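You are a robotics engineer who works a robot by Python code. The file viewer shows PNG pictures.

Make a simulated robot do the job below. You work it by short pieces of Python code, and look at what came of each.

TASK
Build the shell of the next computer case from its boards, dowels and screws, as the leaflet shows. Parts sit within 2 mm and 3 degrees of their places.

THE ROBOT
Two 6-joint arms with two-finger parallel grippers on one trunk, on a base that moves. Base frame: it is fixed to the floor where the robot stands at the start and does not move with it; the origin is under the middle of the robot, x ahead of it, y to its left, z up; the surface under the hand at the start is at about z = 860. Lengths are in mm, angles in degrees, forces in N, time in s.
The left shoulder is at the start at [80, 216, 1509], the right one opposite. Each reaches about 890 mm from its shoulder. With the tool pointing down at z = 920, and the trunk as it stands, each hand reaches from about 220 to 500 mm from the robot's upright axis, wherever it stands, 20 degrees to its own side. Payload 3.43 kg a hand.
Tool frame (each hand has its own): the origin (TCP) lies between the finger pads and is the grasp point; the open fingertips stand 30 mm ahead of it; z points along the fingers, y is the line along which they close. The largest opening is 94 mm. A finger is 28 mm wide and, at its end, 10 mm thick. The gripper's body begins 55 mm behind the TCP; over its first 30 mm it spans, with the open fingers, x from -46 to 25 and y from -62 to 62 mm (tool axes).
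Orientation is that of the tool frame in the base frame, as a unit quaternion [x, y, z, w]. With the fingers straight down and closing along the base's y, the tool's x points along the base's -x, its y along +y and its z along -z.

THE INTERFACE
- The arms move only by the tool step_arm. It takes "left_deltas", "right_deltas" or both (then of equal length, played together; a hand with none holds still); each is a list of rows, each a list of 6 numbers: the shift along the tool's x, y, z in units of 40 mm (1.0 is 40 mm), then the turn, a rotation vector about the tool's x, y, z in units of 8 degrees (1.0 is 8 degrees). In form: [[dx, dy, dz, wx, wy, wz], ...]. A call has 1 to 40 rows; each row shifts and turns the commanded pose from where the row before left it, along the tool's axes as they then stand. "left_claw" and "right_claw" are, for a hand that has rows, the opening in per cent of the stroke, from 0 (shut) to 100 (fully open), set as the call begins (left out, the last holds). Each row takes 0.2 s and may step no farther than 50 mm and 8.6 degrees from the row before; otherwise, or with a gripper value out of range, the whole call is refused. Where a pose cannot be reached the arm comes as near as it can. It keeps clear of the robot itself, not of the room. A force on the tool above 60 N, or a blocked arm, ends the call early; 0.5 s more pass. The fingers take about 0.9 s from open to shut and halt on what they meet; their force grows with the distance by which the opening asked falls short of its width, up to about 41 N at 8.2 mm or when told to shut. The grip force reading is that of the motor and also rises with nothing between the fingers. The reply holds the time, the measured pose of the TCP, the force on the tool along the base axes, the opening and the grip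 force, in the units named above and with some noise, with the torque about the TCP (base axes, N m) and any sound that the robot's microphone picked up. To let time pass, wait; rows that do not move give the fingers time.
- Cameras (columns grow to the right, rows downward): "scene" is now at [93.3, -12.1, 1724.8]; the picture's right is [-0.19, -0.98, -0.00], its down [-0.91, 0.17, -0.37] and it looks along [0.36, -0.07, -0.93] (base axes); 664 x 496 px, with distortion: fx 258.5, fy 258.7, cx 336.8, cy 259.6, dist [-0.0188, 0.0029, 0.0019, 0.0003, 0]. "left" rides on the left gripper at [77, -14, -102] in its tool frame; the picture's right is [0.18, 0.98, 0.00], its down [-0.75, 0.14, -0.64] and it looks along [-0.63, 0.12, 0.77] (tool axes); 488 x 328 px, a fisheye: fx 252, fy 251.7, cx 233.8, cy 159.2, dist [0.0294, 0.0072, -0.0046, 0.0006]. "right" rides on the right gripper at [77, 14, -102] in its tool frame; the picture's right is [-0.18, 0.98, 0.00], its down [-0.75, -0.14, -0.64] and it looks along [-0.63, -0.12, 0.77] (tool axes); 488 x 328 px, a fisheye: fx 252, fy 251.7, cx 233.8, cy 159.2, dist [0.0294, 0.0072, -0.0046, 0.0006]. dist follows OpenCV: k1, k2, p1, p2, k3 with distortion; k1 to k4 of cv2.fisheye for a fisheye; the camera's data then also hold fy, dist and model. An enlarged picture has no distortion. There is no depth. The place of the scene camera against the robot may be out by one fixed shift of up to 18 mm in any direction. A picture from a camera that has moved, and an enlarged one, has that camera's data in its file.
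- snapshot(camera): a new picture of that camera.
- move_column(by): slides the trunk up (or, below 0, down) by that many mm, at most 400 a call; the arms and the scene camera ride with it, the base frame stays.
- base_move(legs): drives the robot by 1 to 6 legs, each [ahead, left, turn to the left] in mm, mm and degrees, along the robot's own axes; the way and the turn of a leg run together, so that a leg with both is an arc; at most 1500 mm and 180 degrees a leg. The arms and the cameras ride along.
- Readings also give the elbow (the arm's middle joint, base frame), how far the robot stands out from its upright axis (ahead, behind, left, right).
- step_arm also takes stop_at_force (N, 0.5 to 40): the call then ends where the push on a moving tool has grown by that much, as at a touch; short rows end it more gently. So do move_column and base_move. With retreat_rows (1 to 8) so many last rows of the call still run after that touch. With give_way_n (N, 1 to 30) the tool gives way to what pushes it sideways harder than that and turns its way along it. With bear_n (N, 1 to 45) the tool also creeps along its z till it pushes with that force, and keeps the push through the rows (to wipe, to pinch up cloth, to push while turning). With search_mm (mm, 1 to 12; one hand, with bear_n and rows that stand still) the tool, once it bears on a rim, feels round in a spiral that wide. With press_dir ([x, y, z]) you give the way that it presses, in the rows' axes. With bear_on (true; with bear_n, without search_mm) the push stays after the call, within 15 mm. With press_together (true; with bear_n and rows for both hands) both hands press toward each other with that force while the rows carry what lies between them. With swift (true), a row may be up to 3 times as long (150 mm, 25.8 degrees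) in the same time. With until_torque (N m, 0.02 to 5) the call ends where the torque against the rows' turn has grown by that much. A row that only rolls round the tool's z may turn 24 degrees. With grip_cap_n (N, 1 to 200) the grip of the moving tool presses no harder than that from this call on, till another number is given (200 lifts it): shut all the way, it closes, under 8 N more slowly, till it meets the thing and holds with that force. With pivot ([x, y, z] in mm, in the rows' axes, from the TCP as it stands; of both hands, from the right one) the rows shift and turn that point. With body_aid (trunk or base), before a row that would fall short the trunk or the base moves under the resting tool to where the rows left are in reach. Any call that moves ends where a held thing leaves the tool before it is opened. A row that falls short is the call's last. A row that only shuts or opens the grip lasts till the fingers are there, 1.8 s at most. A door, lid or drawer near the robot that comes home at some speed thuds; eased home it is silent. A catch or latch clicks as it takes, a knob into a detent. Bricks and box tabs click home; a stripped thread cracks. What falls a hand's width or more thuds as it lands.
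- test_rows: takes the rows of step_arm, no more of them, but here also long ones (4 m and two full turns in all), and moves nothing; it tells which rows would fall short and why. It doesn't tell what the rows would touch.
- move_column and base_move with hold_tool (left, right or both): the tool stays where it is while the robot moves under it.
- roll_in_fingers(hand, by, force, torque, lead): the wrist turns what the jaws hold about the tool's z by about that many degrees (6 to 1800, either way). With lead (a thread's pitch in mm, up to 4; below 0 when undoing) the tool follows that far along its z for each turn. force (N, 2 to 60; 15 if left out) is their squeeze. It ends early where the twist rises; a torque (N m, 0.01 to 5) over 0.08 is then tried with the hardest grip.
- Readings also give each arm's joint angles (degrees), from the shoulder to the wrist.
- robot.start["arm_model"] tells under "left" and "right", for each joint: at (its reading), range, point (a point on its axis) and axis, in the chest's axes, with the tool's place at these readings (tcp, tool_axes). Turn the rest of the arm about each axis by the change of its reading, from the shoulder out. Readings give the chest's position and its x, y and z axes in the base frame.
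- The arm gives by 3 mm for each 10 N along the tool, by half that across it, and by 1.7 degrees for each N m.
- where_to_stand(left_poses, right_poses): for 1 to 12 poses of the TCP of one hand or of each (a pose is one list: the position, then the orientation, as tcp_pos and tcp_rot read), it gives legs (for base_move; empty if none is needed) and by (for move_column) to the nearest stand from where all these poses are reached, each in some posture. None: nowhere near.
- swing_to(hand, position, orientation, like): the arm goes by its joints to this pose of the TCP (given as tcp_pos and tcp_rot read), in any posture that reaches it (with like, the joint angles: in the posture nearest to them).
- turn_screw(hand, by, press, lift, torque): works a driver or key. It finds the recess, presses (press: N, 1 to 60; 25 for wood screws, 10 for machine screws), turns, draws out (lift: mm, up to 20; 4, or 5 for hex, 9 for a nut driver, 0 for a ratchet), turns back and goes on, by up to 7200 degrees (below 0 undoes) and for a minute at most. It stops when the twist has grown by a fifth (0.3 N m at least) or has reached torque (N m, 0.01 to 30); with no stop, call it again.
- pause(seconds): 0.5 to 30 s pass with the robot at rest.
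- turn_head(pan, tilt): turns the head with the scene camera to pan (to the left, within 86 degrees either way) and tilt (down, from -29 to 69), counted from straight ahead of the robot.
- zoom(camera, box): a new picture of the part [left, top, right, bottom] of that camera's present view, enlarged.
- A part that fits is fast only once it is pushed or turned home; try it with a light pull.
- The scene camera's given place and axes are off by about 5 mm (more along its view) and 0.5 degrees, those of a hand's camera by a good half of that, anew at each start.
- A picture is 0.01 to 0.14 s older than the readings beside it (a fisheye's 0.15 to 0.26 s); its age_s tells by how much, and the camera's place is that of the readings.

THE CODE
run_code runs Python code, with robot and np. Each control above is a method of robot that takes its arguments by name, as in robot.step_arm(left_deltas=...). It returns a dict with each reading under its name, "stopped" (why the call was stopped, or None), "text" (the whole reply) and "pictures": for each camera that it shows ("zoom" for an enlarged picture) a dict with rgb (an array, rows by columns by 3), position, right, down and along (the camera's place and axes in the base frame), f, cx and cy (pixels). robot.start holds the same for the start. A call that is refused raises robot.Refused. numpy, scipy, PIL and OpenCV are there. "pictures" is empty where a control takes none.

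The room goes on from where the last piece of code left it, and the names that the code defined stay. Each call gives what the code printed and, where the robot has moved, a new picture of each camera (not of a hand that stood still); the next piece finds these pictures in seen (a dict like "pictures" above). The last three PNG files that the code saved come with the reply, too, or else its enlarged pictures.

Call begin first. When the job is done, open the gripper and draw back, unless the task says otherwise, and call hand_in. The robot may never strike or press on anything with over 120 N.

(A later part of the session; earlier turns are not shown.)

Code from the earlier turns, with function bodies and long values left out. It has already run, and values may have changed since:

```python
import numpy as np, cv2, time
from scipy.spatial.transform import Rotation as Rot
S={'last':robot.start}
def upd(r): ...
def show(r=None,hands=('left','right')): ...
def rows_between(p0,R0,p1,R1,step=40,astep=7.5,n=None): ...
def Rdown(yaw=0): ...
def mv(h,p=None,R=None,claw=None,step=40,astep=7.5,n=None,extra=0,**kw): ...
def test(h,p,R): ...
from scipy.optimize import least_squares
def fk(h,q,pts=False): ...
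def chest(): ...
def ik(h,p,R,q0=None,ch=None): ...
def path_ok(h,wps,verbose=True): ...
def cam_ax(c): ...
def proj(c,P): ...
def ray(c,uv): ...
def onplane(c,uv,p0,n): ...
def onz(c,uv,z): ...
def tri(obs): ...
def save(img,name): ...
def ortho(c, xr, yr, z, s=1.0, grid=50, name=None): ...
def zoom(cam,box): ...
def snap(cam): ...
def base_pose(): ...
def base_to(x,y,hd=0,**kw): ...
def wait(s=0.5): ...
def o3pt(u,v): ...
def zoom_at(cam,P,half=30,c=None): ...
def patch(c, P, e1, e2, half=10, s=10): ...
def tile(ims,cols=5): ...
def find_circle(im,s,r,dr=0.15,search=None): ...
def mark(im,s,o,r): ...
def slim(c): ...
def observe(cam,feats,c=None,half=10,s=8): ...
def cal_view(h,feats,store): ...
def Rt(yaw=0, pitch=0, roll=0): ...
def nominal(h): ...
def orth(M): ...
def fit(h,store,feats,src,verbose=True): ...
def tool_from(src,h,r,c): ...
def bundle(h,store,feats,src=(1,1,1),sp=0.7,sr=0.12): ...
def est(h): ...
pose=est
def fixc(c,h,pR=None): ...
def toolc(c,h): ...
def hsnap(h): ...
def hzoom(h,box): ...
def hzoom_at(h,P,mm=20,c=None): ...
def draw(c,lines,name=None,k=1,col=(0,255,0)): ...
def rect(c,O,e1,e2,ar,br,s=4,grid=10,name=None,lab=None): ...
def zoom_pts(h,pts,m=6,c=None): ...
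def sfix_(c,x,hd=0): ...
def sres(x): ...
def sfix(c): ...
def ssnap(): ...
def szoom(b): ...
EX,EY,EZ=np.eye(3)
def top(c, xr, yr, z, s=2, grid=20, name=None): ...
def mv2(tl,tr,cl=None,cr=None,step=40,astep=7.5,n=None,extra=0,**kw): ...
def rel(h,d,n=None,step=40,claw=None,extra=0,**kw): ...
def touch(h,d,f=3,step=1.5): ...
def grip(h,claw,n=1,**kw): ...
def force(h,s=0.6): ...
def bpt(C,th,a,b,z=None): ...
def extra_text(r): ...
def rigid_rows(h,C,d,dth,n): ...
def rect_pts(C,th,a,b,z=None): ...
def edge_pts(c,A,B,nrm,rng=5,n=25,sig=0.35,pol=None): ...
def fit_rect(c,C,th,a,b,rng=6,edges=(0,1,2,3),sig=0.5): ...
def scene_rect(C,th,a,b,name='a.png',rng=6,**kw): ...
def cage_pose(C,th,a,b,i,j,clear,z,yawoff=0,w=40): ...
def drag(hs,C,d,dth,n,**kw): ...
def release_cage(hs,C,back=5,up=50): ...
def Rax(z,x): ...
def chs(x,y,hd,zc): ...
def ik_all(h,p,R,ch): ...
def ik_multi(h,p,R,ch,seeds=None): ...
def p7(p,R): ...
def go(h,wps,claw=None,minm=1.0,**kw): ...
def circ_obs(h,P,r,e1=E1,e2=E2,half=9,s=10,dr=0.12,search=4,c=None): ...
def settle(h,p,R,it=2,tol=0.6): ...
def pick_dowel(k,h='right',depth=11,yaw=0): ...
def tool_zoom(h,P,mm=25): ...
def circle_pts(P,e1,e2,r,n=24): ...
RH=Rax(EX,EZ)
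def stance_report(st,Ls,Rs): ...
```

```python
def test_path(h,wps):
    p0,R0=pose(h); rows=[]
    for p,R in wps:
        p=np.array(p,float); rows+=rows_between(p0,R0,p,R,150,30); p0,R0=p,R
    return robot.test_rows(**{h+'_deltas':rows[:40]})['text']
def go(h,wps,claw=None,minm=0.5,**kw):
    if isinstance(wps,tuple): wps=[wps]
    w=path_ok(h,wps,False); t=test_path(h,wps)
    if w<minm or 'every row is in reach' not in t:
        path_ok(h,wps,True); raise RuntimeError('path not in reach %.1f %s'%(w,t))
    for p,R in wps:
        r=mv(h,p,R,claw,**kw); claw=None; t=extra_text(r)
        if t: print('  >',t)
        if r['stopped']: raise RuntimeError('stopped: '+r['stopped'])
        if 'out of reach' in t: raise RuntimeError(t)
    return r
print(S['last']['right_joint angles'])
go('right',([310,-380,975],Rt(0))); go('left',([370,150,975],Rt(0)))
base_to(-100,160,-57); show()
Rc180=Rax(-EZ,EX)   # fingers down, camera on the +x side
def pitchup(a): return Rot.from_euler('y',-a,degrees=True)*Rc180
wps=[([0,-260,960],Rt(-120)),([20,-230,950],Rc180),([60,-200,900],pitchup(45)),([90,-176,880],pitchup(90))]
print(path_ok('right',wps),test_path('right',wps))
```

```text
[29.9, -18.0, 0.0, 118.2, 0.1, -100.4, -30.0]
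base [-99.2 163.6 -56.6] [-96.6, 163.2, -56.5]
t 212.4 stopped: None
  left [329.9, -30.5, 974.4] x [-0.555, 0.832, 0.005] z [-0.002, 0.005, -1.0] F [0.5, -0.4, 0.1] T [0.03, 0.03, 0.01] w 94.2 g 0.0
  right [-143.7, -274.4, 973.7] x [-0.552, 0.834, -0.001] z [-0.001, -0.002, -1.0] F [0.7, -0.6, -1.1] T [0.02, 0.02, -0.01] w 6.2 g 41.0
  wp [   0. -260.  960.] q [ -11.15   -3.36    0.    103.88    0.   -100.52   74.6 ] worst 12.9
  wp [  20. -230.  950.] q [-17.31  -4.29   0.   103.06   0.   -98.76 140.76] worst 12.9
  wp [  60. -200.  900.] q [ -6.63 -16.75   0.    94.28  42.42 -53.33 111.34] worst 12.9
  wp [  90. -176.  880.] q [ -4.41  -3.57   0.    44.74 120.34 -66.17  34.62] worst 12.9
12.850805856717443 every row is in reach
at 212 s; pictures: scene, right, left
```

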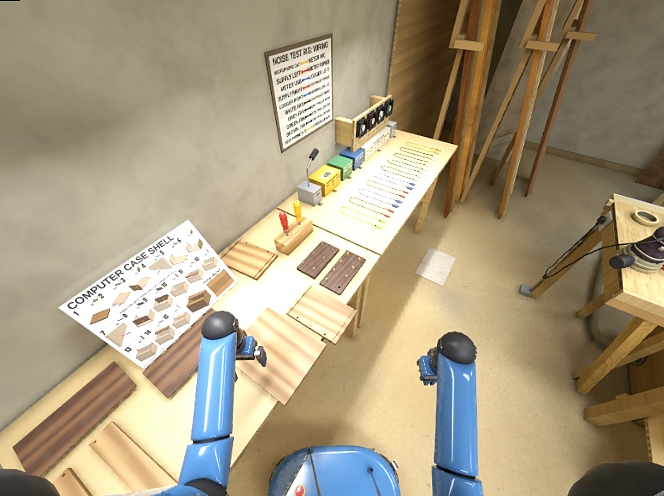

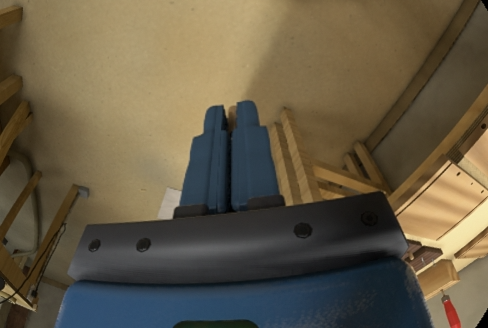

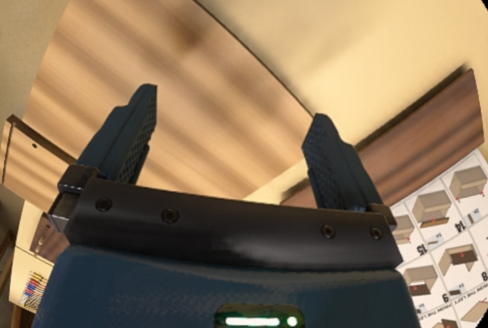

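```python
print(onz(ssnap(),[[612,196],[620,292]],860))
go('right',wps)
go('left',([466,-165,935],Rt(0)),claw=70)
def column(zc,hold='both'):
    by=zc-chest()[0][2]
    kw=dict(hold_tool=hold) if hold else {}
    r=upd(robot.move_column(by=float(by),**kw)); print('column',r['chest position'],r['stopped'],extra_text(r)); return r
column(1420)
r=mv('left',[466.5,-165,893],Rt(0),n=12,stop_at_force=4); show()
go('right',([100,-176,867.5],RH)); wait()
cH=hzoom('right',[120,40,360,200]); save(cH['rgb'],'a.png')
```

```text
[[ -704.9  -1807.35   860.  ]
 [ -706.01 -1045.72   860.  ]]
column [-100.0, 164.1, 1419.8] None 
t 228.2 stopped: None
  left [466.1, -164.4, 894.6] x [-1.0, 0.0, 0.0] z [0.0, 0.006, -1.0] F [-0.7, 0.7, -0.1] T [0.0, 0.01, -0.02] w 65.9 g 0.0
  right [89.2, -175.7, 880.6] x [0.003, 0.0, 1.0] z [1.0, 0.0, -0.003] F [0.1, -0.1, -1.1] T [-0.01, -0.04, -0.01] w 6.2 g 41.2
at 229 s; pictures: scene, right, left, a.png
```

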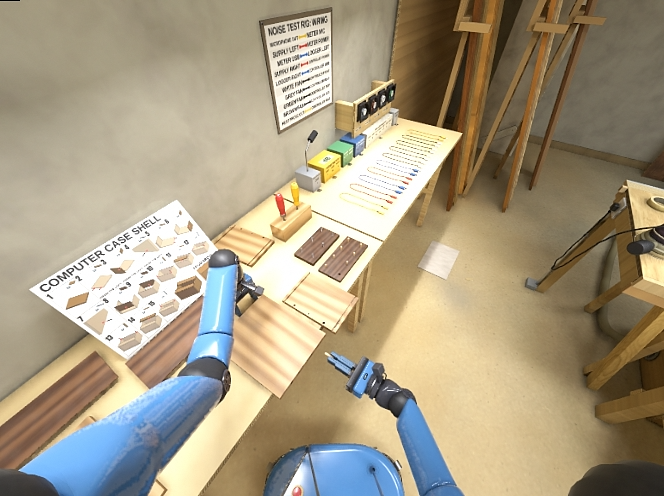

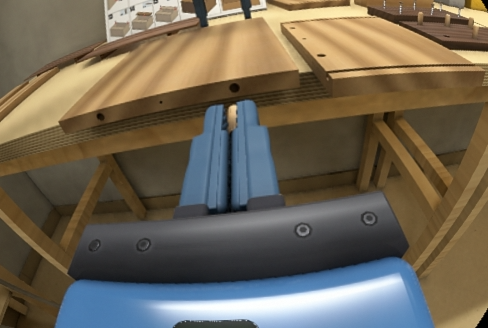

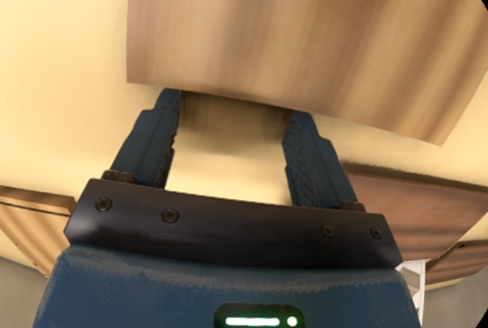

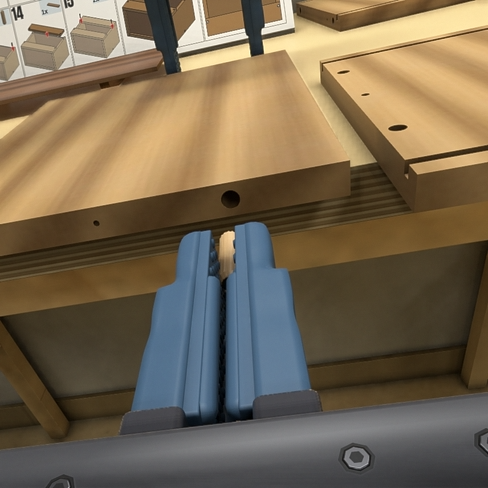

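```python
rel('left',[-7,0,0],n=5); wait()
def fit_edge(h,M,yaw,name='a.png',rs=(4,1.35,4),offs=(-60,0,60),use=(0,1,2)):
    """M: middle hole; yaw: direction into the board"""
    M=np.array(M,float); c=hsnap(h)
    for it in range(2):
        n=bpt([0,0,0],yaw,1,0); t=np.cross(EZ,n); obs=[]
        for k in use:
            P=M+t*offs[k]; u,v=proj(c,P)[0]
            if not(12<u<476 and 12<v<316): continue
            o=circ_obs(h,P,rs[k],-t,-EZ,half=9,s=10,dr=0.12,search=5 if it==0 else 1.5,c=c)
            if o['sc']>0.03: obs.append((k,o))
        def f(x):
            t_=bpt([0,0,0],x[3],0,1); r_=[np.cross(x[:3]+t_*offs[k]-o['c']['position'],ray(o['c'],o['uv'])[0])/0.05 for k,o in obs]
            return np.r_[np.ravel(r_),(x[2]-867.5)/0.4,(x[3]-yaw)/1.0]
        s=least_squares(f,np.r_[M,yaw]); M=s.x[:3]; y2=s.x[3]
    print('edge',M,'yaw',round(y2,2),'res',np.abs(s.fun[:-2]).max().round(1),[(k,round(float(o['r']),2)) for k,o in obs])
    if name: save(tile([o['im'] for k,o in obs]),name)
    return M,y2
M,yw=fit_edge('right',[176.5,-116.3,867.5],0); print(pose('right')[0],pose('left')[0])
```

```text
edge [ 177.29 -117.25  867.92] yaw -0.35 res 0.2 [(0, 4.0), (1, 1.34), (2, 3.98)]
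[  99.92 -176.5   866.29] [ 460.69 -164.95  894.6 ]
at 231 s; pictures: scene, right, left, a.png
```

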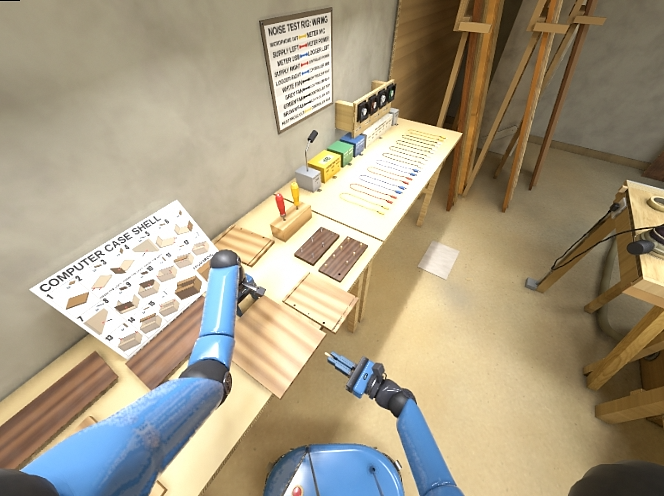

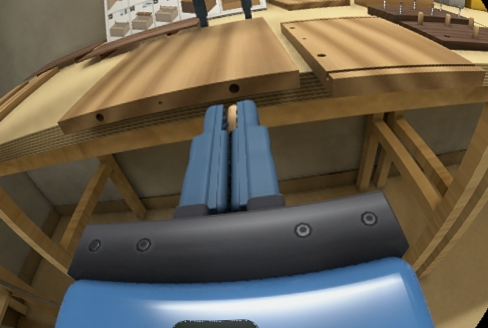

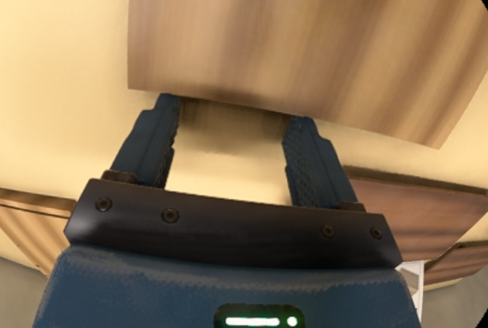

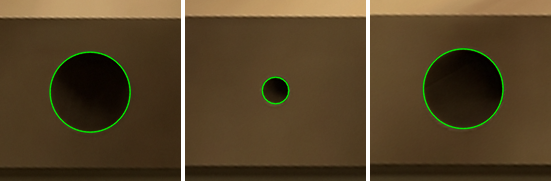

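```python
def Rlev(yaw): return Rot.from_euler('z',yaw,degrees=True)*RH
def align_hole(h,M,yw,off,tipz,gap,tipx=0,tipy=0,use=(0,1,2),tol=0.3,it=3):
    for i in range(it):
        wait(); M,y2=fit_edge(h,M,yw,None,use=use); yw=y2 if len(use)==3 else yw
        n=bpt([0,0,0],yw,1,0); H=M+np.cross(EZ,n)*off; R=Rlev(yw); p,R0=pose(h)
        e=R0.inv().apply(H-p)-[tipx,tipy,tipz]; print('   hole-tip (tool)',e,'rot err',np.degrees((R0.inv()*R).as_rotvec()))
        if np.hypot(e[0],e[1])<tol and abs(e[2]-gap)<1.5: break
        if i<it-1: mv(h,H-R.apply([tipx,tipy,tipz+gap]),R,step=8)
    return M,yw
rel('left',[-1,0,0])
M,yw=align_hole('right',M,yw,-60,47.5,22,it=2)
M,yw=align_hole('right',M,yw,-60,47.5,4,use=(1,2),it=4)
zz=tool_zoom('right',[0,0,45],18); save(zz['rgb'],'a.png')
```

```text
edge [ 175.21 -116.91  867.9 ] yaw -0.29 res 0.2 [(0, 3.99), (1, 1.34), (2, 4.01)]
   hole-tip (tool) [ 1.84  0.34 27.52] rot err [-0.24  0.18 -0.03]
edge [ 175.31 -116.58  868.11] yaw -0.26 res 0.3 [(0, 3.99), (1, 1.34), (2, 4.0)]
   hole-tip (tool) [-0.12 -0.09 21.44] rot err [ 0.18 -0.13 -0.22]
edge [ 175.24 -116.38  868.15] yaw -0.19 res 0.4 [(1, 1.34), (2, 4.01)]
   hole-tip (tool) [-0.08 -0.13 21.39] rot err [ 0.08 -0.13 -0.26]
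edge [ 174.88 -116.46  867.98] yaw -0.26 res 0.3 [(1, 1.34), (2, 4.0)]
   hole-tip (tool) [-0.52  0.34  4.47] rot err [0.13 0.31 0.01]
edge [ 175.66 -116.8   868.62] yaw -0.11 res 0.6 [(1, 1.34), (2, 4.01)]
   hole-tip (tool) [-0.12 -0.95  4.68] rot err [ 0.09 -0.4   0.17]
edge [ 175.19 -116.43  868.39] yaw -0.09 res 0.5 [(1, 1.34), (2, 4.01)]
   hole-tip (tool) [-0.02  0.5   3.65] rot err [-0.28  0.14  0.01]
at 238 s; pictures: scene, right, a.png
```

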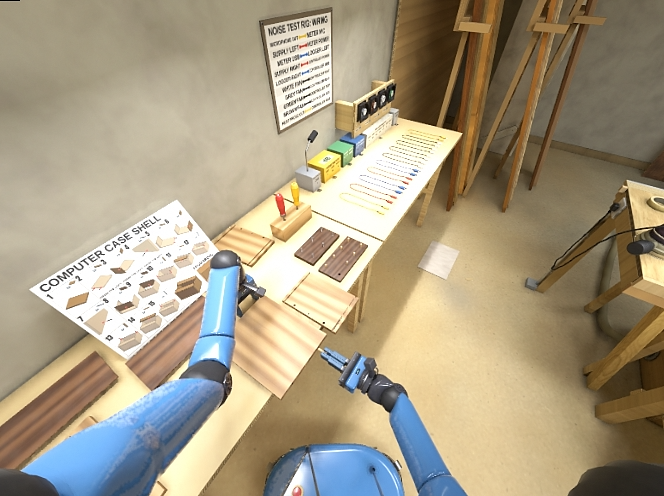

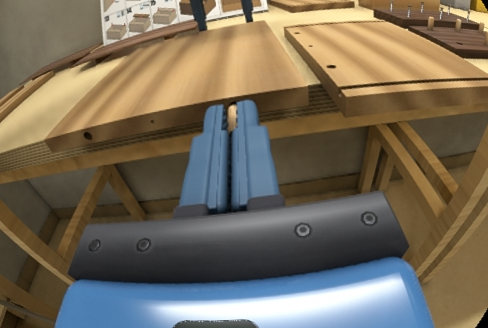

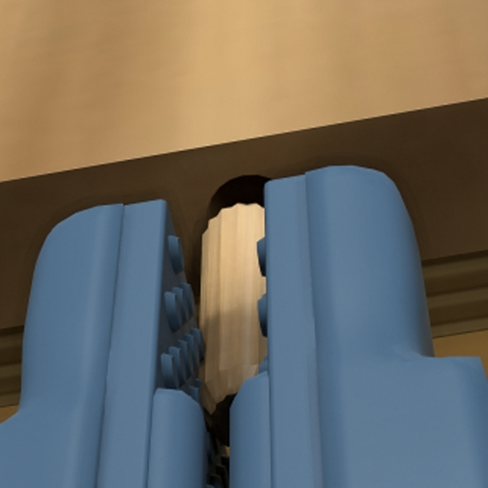

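```python
def tstep(h,d,n=1,extra=0,**kw):
    r=upd(robot.step_arm(**{h+'_deltas':[[float(x)/n/40 for x in d]+[0,0,0]]*n+[[0]*6]*extra},**kw)); return r
def log_push(h,dz,steps,fmax=35,other=None):
    for i in range(steps):
        r=tstep(h,[0,0,dz],2,extra=3); p,R=pose(h); F=np.array(r.get(h+'_mean force',r[h+'_wrist_force']))
        print('  ',p,'F',F,'T',r[h+'_wrist_torque'],('other %s'%r[other+'_wrist_force']) if other else '',r['stopped'] or '',extra_text(r))
        if r['stopped'] or -F@R.apply(EZ)>fmax: break
tstep('right',[0,0.3,0])
log_push('right',2,6,15,'left')
```

```text
[ 126.53 -177.17  867.6 ] F [-0.34 -0.16  0.01] T [0.04, -0.03, -0.01] other [1.7, 0.5, 0.3]  
   [ 128.97 -176.28  867.68] F [-0.13  0.1   0.05] T [-0.01, -0.02, 0.01] other [1.7, 1.3, 0.7]  
   [ 130.05 -176.74  868.6 ] F [-0.34  0.44 -1.24] T [0.0, 0.06, 0.0] other [1.5, 0.5, 0.5]  
   [ 131.41 -177.07  868.14] F [-3.7  -1.34 -2.29] T [-0.04, 0.04, -0.1] other [2.9, 0.7, 0.0]  
   [ 132.82 -176.6   868.04] F [-5.29 -1.48 -2.12] T [0.01, 0.08, -0.08] other [3.5, 0.8, 1.0]  
   [ 133.44 -176.3   867.53] F [-7.   -1.58 -1.9 ] T [0.01, -0.01, -0.05] other [4.4, 1.4, 0.1]
at 244 s; pictures: scene, right
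```

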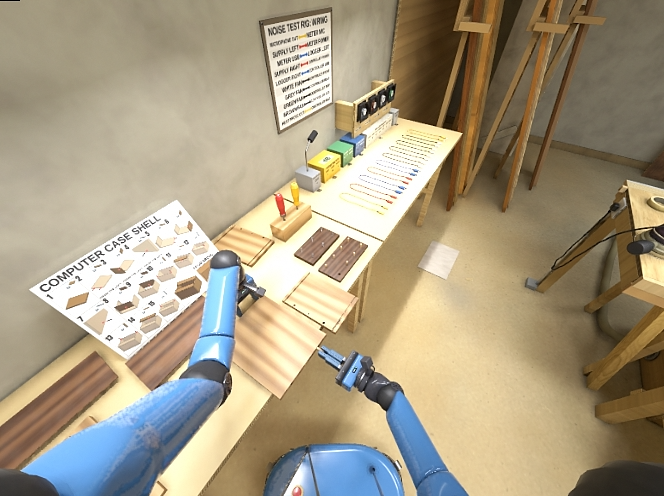

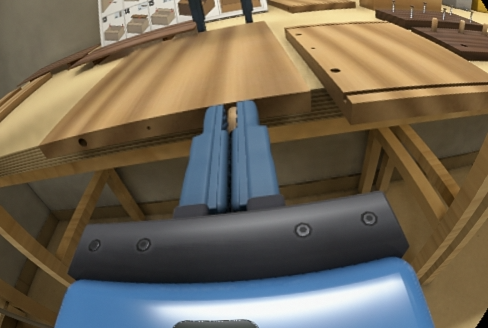

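```python
def depth_now(h,M,yw,off,tipz,use=(1,2)):
    M,y2=fit_edge(h,M,yw,None,use=use); H=M+bpt([0,0,0],yw,0,1)*off; p,R=pose(h); e=R.inv().apply(H-p)-[0,0,tipz]; print('  hole-tip',e); return M
M=depth_now('right',M+[1,0,0],yw,-60,47.5)
log_push('right',2,4,25,'left')
M=depth_now('right',M+[1,0,0],yw,-60,47.5)
zz=tool_zoom('right',[0,0,35],18); save(zz['rgb'],'a.png')
```

```text
edge [ 176.51 -116.63  867.79] yaw -0.2 res 0.2 [(1, 1.34), (2, 4.01)]
  hole-tip [ 0.3   0.13 -4.71]
   [ 135.62 -176.55  867.99] F [-8.98 -1.09 -1.7 ] T [0.0, -0.05, -0.01] other [8.5, 1.9, -0.4]  
   [ 137.42 -176.5   867.7 ] F [-10.78  -1.16  -0.34] T [0.02, -0.07, 0.0] other [8.8, 1.0, -0.1]  
   [ 138.28 -176.88  867.33] F [-13.04  -1.12   0.37] T [0.0, -0.07, -0.02] other [11.1, 1.5, -0.2]  
   [ 139.63 -176.75  867.94] F [-14.59  -1.77   1.19] T [-0.02, -0.07, -0.02] other [11.7, 1.9, -1.4]  
edge [ 179.53 -116.85  868.12] yaw 0.1 res 0.4 [(1, 1.35), (2, 4.03)]
  hole-tip [ 0.2  -0.01 -7.87]
at 249 s; pictures: scene, right, a.png
```

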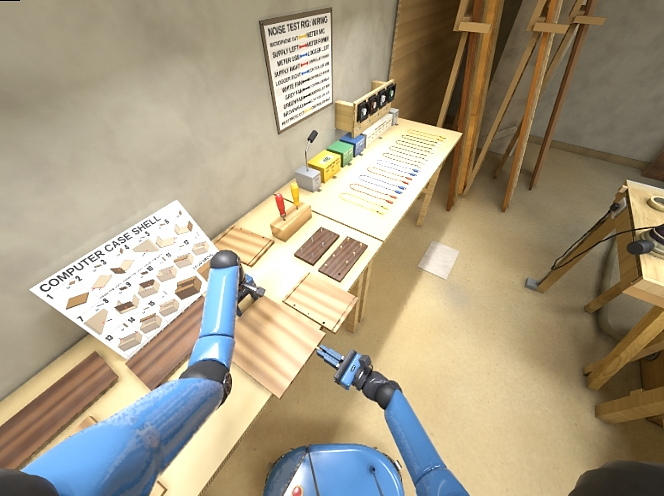

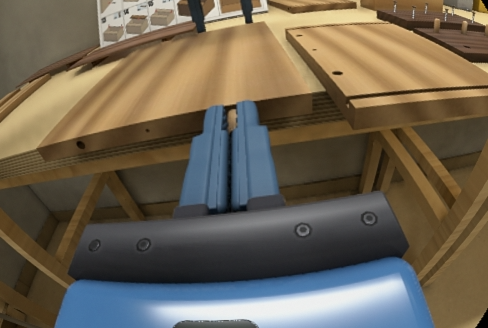

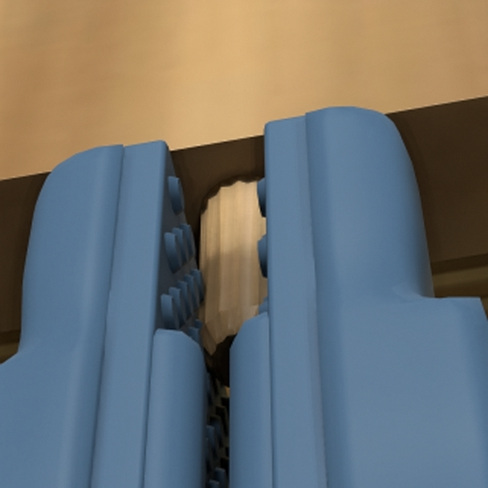

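```python
log_push('right',2.5,4,32,'left')
M=depth_now('right',M+[2,0,0],yw,-60,47.5); show()
```

```text
[ 141.49 -176.68  867.71] F [-16.85  -2.01   2.27] T [0.0, -0.09, -0.04] other [14.5, 1.8, -2.1]  
   [ 142.03 -175.25  867.45] F [-18.63  -1.72   4.47] T [0.02, -0.11, -0.07] other [16.0, 1.5, -2.9]  
   [ 143.89 -176.17  867.63] F [-20.01  -1.58   2.71] T [0.03, -0.08, -0.01] other [17.9, 2.6, -2.1]  
   [ 147.44 -175.79  866.77] F [-21.17  -1.28   2.18] T [-0.02, -0.07, -0.04] other [18.2, 0.4, -2.7]  
edge [ 181.4  -116.11  867.74] yaw -0.06 res 0.1 [(1, 1.34), (2, 4.02)]
  hole-tip [  1.01   0.24 -13.82]
t 253.4 stopped: None
  left [465.9, -165.7, 896.0] x [-1.0, 0.002, -0.018] z [0.018, 0.006, -1.0] F [18.2, 0.4, -2.7] T [0.03, -0.43, -0.17] w 66.0 g 0.7
  right [148.2, -176.2, 866.6] x [-0.0, -0.004, 1.0] z [1.0, -0.001, -0.0] F [-20.4, -1.4, 1.8] T [-0.02, -0.07, -0.04] w 6.2 g 41.0
at 253 s; pictures: scene, right, 586_zoom.png, 587_zoom.png, 588_zoom.png
```

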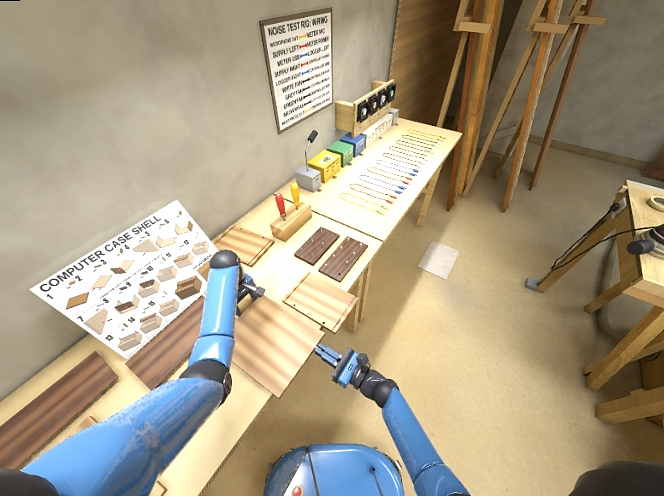

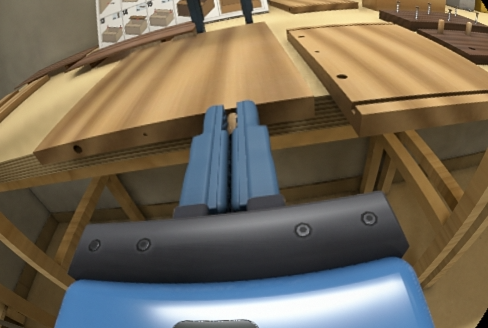

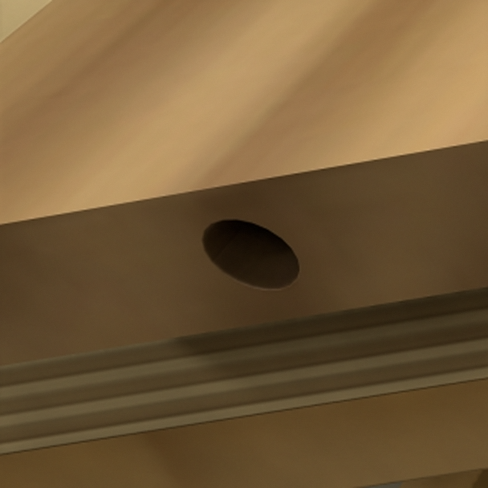

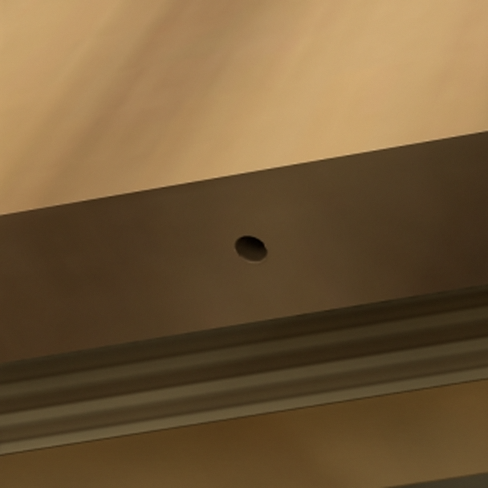

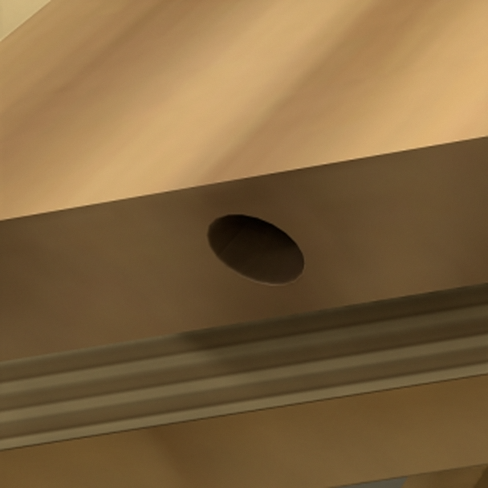

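```python
def unload(h,target=1.5,k=0.5,it=4):
    for i in range(it):
        F=force(h,0.5); f=-F@pose(h)[1].apply(EZ)
        if abs(f)<=target: break
        tstep(h,[0,0,-f*k],3)
    print('  unloaded',F)
unload('right'); grip('right',20,2); tstep('right',[0,0,-17],3); grip('right',0,2); wait()
def edge_in_tool(h,M,yw,off,use=(1,2)):
    M,y2=fit_edge(h,M,yw,None,use=use); H=M+bpt([0,0,0],yw,0,1)*off; p,R=pose(h); e=R.inv().apply(H-p); return M,e
M,e=edge_in_tool('right',[176.5,-116.5,867.9],yw,-60); print(e)
zz=tool_zoom('right',[0,0,45],22); save(zz['rgb'],'a.png')
tstep('right',[e[0],e[1],0])
for i in range(14):
    r=tstep('right',[0,0,2.5],2,extra=3); F=np.array(r['right_mean force'])
    if -F[0]>10:
        M,e=edge_in_tool('right',M+[0.7,0,0],yw,-60); print('F',F,'stands out',round(e[2]-30,2),e[:2],extra_text(r))
    if -F[0]>38 or r['stopped']: break
```

```text
unloaded [-0.64  0.54 -3.12]
  grip right 19.3 0.0  
  grip right 0.1 30.1  
edge [ 175.66 -116.76  868.14] yaw -0.11 res 0.4 [(1, 1.34), (2, 4.01)]
[ 1.08  0.31 50.11]
edge [ 177.97 -115.84  868.21] yaw 0.04 res 0.4 [(1, 1.34), (2, 4.02)]
F [-14.27  -1.73   3.59] stands out 19.31 [-0.75 -0.42] 
edge [ 180.25 -116.1   868.15] yaw -0.09 res 0.4 [(1, 1.34), (2, 4.01)]
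F [-17.18  -1.45   2.28] stands out 18.84 [-0.38 -0.2 ] 
edge [ 181.03 -116.28  868.2 ] yaw -0.02 res 0.4 [(1, 1.34), (2, 4.02)]
F [-20.03  -0.73   2.5 ] stands out 18.82 [-0.41 -0.23] 
edge [ 182.27 -115.36  868.25] yaw -0.12 res 0.4 [(1, 1.34), (2, 4.01)]
F [-22.79  -1.77   3.12] stands out 18.56 [-0.92 -1.62] 
edge [ 181.77 -115.49  867.86] yaw -0.13 res 0.2 [(1, 1.34), (2, 4.01)]
F [-23.92  -1.55   3.58] stands out 17.51 [-0.88 -1.54] 
edge [ 182.83 -115.07  867.73] yaw -0.09 res 0.1 [(1, 1.34), (2, 4.0)]
F [-26.95  -2.21   3.74] stands out 16.26 [-0.85 -1.54] 
edge [ 183.48 -115.2   868.6 ] yaw -0.23 res 0.7 [(1, 1.33), (2, 4.0)]
F [-28.93  -2.28   4.71] stands out 15.53 [-0.64 -1.48] 
edge [ 184.95 -114.79  868.02] yaw 0.06 res 0.3 [(1, 1.34), (2, 4.01)]
F [-31.38  -2.45   6.09] stands out 14.98 [-1.19 -1.76] 
edge [ 185.07 -114.95  868.33] yaw -0.26 res 0.5 [(1, 1.34), (2, 4.0)]
F [-33.59  -3.94   6.18] stands out 13.71 [-0.73 -1.44] 
edge [ 186.07 -114.77  867.84] yaw -0.18 res 0.2 [(1, 1.34), (2, 4.0)]
F [-35.69  -3.34   7.03] stands out 13.13 [-0.89 -1.49] 
edge [ 186.51 -114.89  868.15] yaw -0.17 res 0.4 [(1, 1.34), (2, 4.0)]
F [-37.28  -2.48   7.29] stands out 11.77 [-0.75 -1.37]
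at 276 s; pictures: scene, right, left, a.png
```

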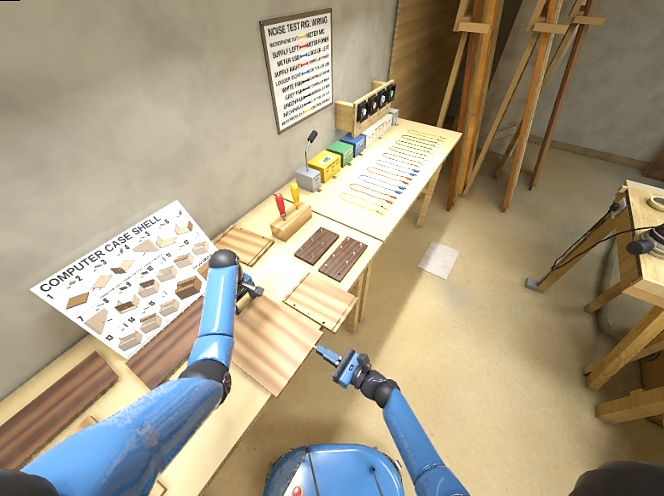

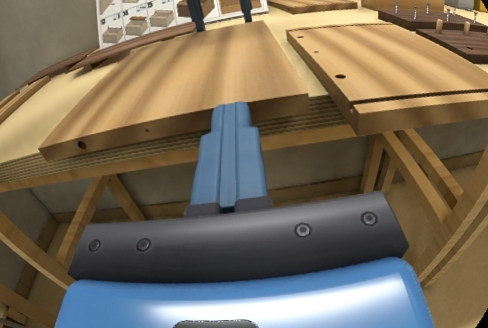

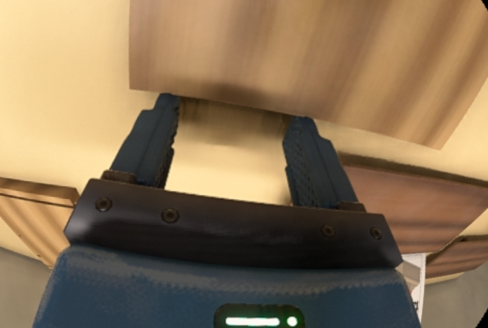

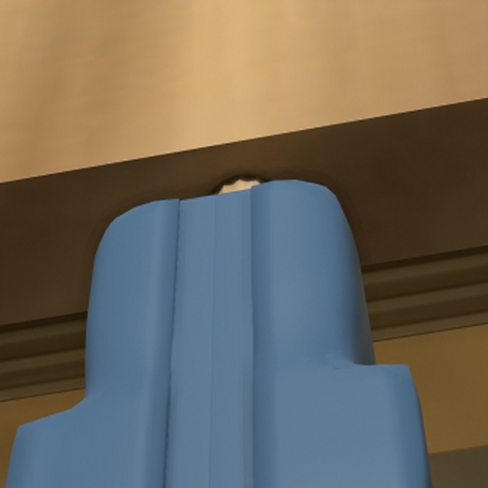

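```python
print(S['last']['right_mean force']); show()
for i in range(6):
    M,e=edge_in_tool('right',M+[0.3,0,0],yw,-60); F=np.array(S['last'].get('right_mean force')); print('F',F,'stands out',round(e[2]-30,2),e[:2],extra_text(S['last']))
    if -F[0]>47 or S['last']['stopped']: break
    r=tstep('right',[0,0,2.0],2,extra=3)
show()
```

```text
[-37.28, -2.48, 7.29]
t 276.0 stopped: None
  left [468.3, -164.5, 896.8] x [-0.999, 0.002, -0.034] z [0.034, -0.0, -0.999] F [32.6, 3.1, -0.5] T [0.15, -0.71, -0.27] w 66.3 g 1.2
  right [144.9, -176.3, 868.7] x [-0.0, -0.006, 1.0] z [1.0, -0.003, -0.0] F [-37.4, -3.7, 7.1] T [0.01, -0.18, -0.05] w 0.1 g 30.3
edge [ 186.52 -114.88  868.14] yaw -0.17 res 0.4 [(1, 1.34), (2, 4.01)]
F [-37.28  -2.48   7.29] stands out 11.78 [-0.76 -1.38] 
edge [ 187.59 -114.83  867.76] yaw -0.2 res 0.2 [(1, 1.33), (2, 4.0)]
F [-39.21  -3.19   7.49] stands out 11.29 [-0.83 -1.39] 
edge [ 187.48 -114.11  868.  ] yaw -0.04 res 0.3 [(1, 1.34), (2, 4.01)]
F [-40.47  -1.97   7.61] stands out 10.41 [-0.8  -1.37] 
edge [ 187.89 -114.7   867.55] yaw -0.13 res 0.0 [(1, 1.33), (2, 4.0)]
F [-42.52  -2.34   7.86] stands out 9.91 [-0.73 -1.27] 
edge [ 188.19 -114.51  867.7 ] yaw -0.14 res 0.1 [(1, 1.34), (2, 4.0)]
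F [-44.66  -2.92   8.69] stands out 9.03 [-0.69 -1.28] 
edge [ 189.59 -114.37  868.17] yaw -0.09 res 0.4 [(1, 1.34), (2, 4.0)]
F [-46.25  -3.04   9.31] stands out 8.2 [-0.61 -1.25] 
t 282.6 stopped: None
  left [471.6, -164.4, 899.8] x [-0.999, 0.002, -0.046] z [0.046, -0.002, -0.999] F [42.4, 2.9, -0.4] T [0.17, -0.89, -0.4] w 66.3 g 1.3
  right [152.4, -174.8, 868.4] x [-0.001, -0.006, 1.0] z [1.0, -0.006, 0.001] F [-50.4, -4.0, 10.0] T [0.01, -0.26, -0.07] w 0.1 g 30.5
at 283 s; pictures: scene, right, left, 729_zoom.png, 730_zoom.png, 731_zoom.png
```

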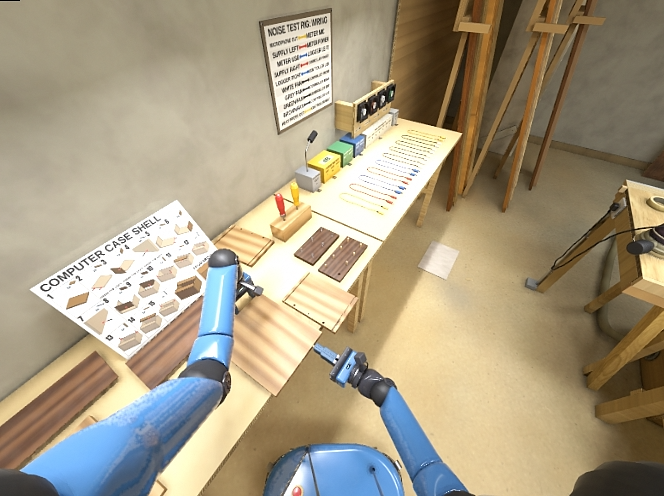

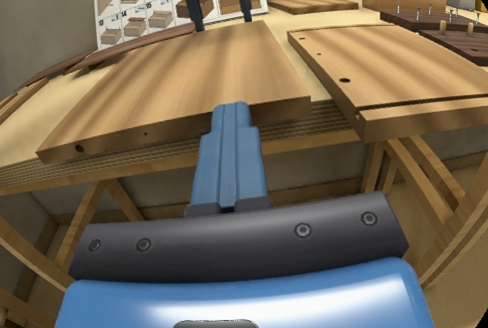

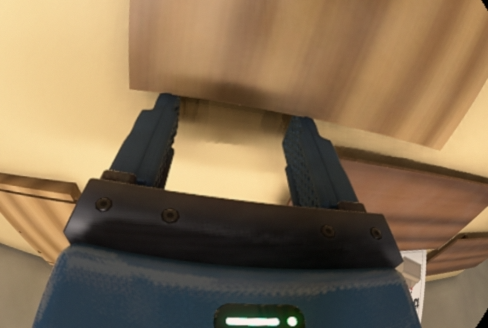

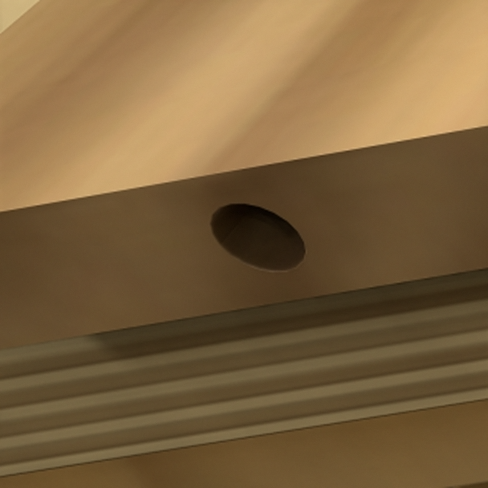

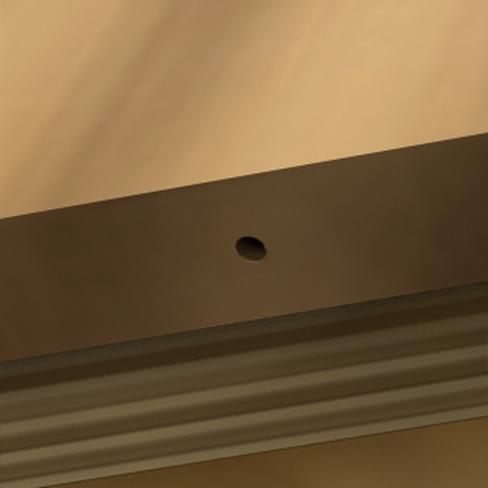

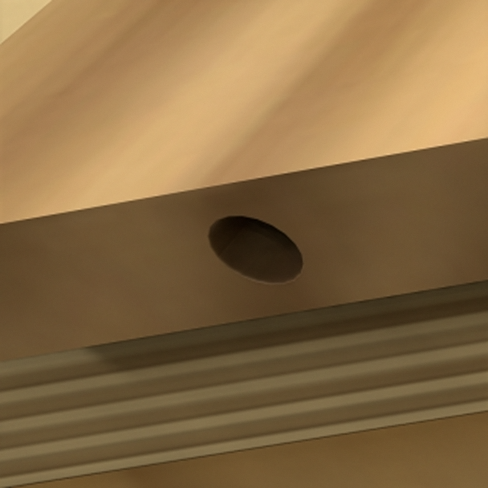

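```python
M,e=edge_in_tool('right',M+[0.3,0,0],yw,-60); print(e)
tstep('right',[0,0,-30],10); tstep('right',[0,0,-25],2,right_claw=100,extra=3); wait(); show()
M,yw=fit_edge('right',[176.5,-116.5,867.9],yw,None,use=(1,2))
def dowel_view(h,M,yw,off,name='a.png'):
    n=bpt([0,0,0],yw,1,0);t=np.cross(EZ,n);H=M+t*off
    o=circ_obs(h,H-n*9,2.85,-t,-EZ,half=9,s=20,search=4)
    # where the ray to the end's middle meets the dowel's axis
    d=ray(o['c'],o['uv'])[0]; A=np.array([d,n]).T; s_=np.linalg.lstsq(A,H-o['c']['position'],rcond=None)[0]
    print('  dowel stands out %.2f'%s_[1],'r',round(o['r'],2),'sc',round(o['sc'],3)); 
    if name: save(o['im'],name)
    return s_[1]
dowel_view('right',M,yw,-60)
zz=hzoom_at('right',M+[-4,-60,0],20); save(zz['rgb'],'b.png')
```

```text
edge [ 190.71 -114.25  868.  ] yaw -0.1 res 0.3 [(1, 1.34), (2, 4.0)]
[-0.72 -1.31 37.68]
t 286.8 stopped: None
  left [458.5, -165.7, 894.2] x [-1.0, -0.0, 0.002] z [-0.002, 0.002, -1.0] F [1.9, -0.3, -0.2] T [0.01, -0.01, -0.01] w 65.9 g 0.1
  right [116.9, -177.2, 869.2] x [0.006, -0.001, 1.0] z [1.0, -0.001, -0.006] F [-0.4, -0.9, -0.2] T [0.01, 0.0, -0.03] w 93.4 g 0.1
edge [ 175.9  -116.19  868.72] yaw -0.13 res 0.7 [(1, 1.33), (2, 4.01)]
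  dowel stands out 8.36 r 2.83 sc 0.049
at 287 s; pictures: scene, right, left, a.png, b.png
```

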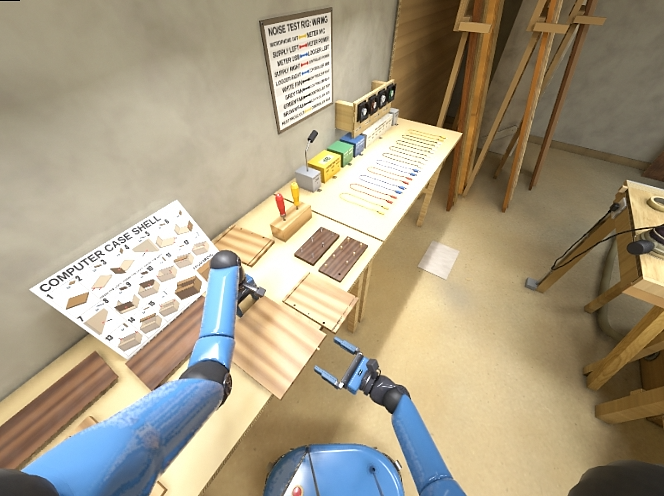

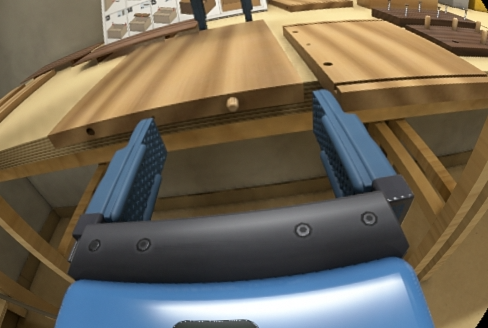

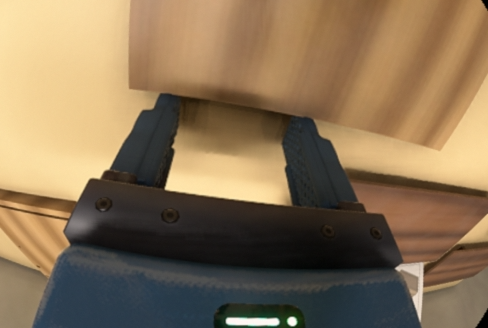

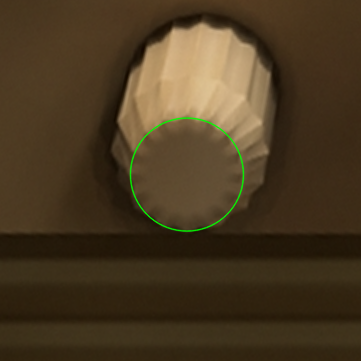

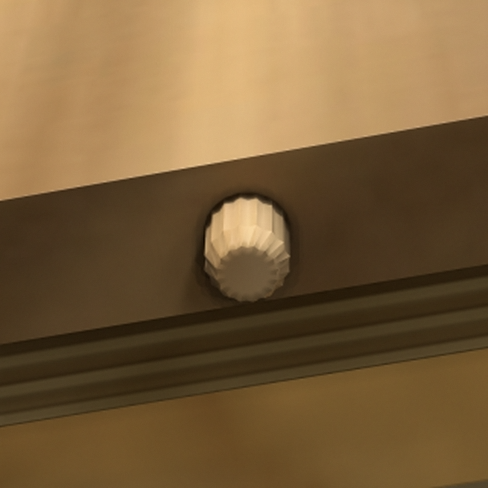

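```python
def level_to_down():
    x,y,hd=base_pose(); B=np.array([x+100,y-164,0])
    go('right',[(B+[80,-176,880],pitchup(90)),(B+[60,-200,895],pitchup(45)),(B+[20,-230,925],Rc180),(B+[20,-240,925],Rt(-90))])
def down_to_level():
    x,y,hd=base_pose(); B=np.array([x+100,y-164,0])
    go('right',[(B+[20,-240,945],Rt(-90)),(B+[20,-230,925],Rc180),(B+[60,-200,895],pitchup(45)),(B+[80,-176,880],pitchup(90))])
def left_off(dx=5):
    rel('left',[dx,0,0]); rel('left',[0,0,45])
left_off(); level_to_down()
go('left',([370,-90,925],Rt(-30)))
column(1490,None)
base_to(-60,-40,-57); show()
go('right',([250,-490,965],Rt(-90)))
o=pick_dowel(1,yaw=-90,depth=12)
zz=tool_zoom('right',[0,0,34],22)
draw(zz,[circle_pts([0,0,18],EX,EY,2.9),circle_pts([0,0,46.9],EX,EY,4),circle_pts([0,0,48],EX,EY,2.9)],'a.png',1.5);
```

```text
column [-99.4, 162.9, 1487.9] None 
base [-60.4 -41.1 -56.6] [-62.7, -37.9, -56.4]
t 300.6 stopped: None
  left [407.3, -294.8, 995.6] x [-0.867, 0.499, 0.002] z [-0.001, 0.002, -1.0] F [0.1, 0.1, -0.2] T [0.01, 0.02, -0.01] w 65.9 g 0.1
  right [58.8, -445.4, 993.9] x [0.0, 1.0, 0.003] z [-0.003, 0.003, -1.0] F [0.2, -0.6, 0.3] T [0.03, 0.01, -0.02] w 93.4 g 0.0
  offset [  0.63  -0.12 -19.3 ] 2.87 0.056
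  offset [  0.71  -0.13 -19.23] 2.89 0.056
  grip right 6.1 41.0  
  F [-1.35  0.3   0.1 ]
t 313.2 stopped: None
  right [266.5, -502.0, 966.6] x [-0.007, 1.0, -0.004] z [0.001, -0.004, -1.0] F [-0.3, -0.2, 1.1] T [0.02, 0.01, 0.04] w 6.1 g 40.7
at 313 s; pictures: scene, right, left, a.png
```

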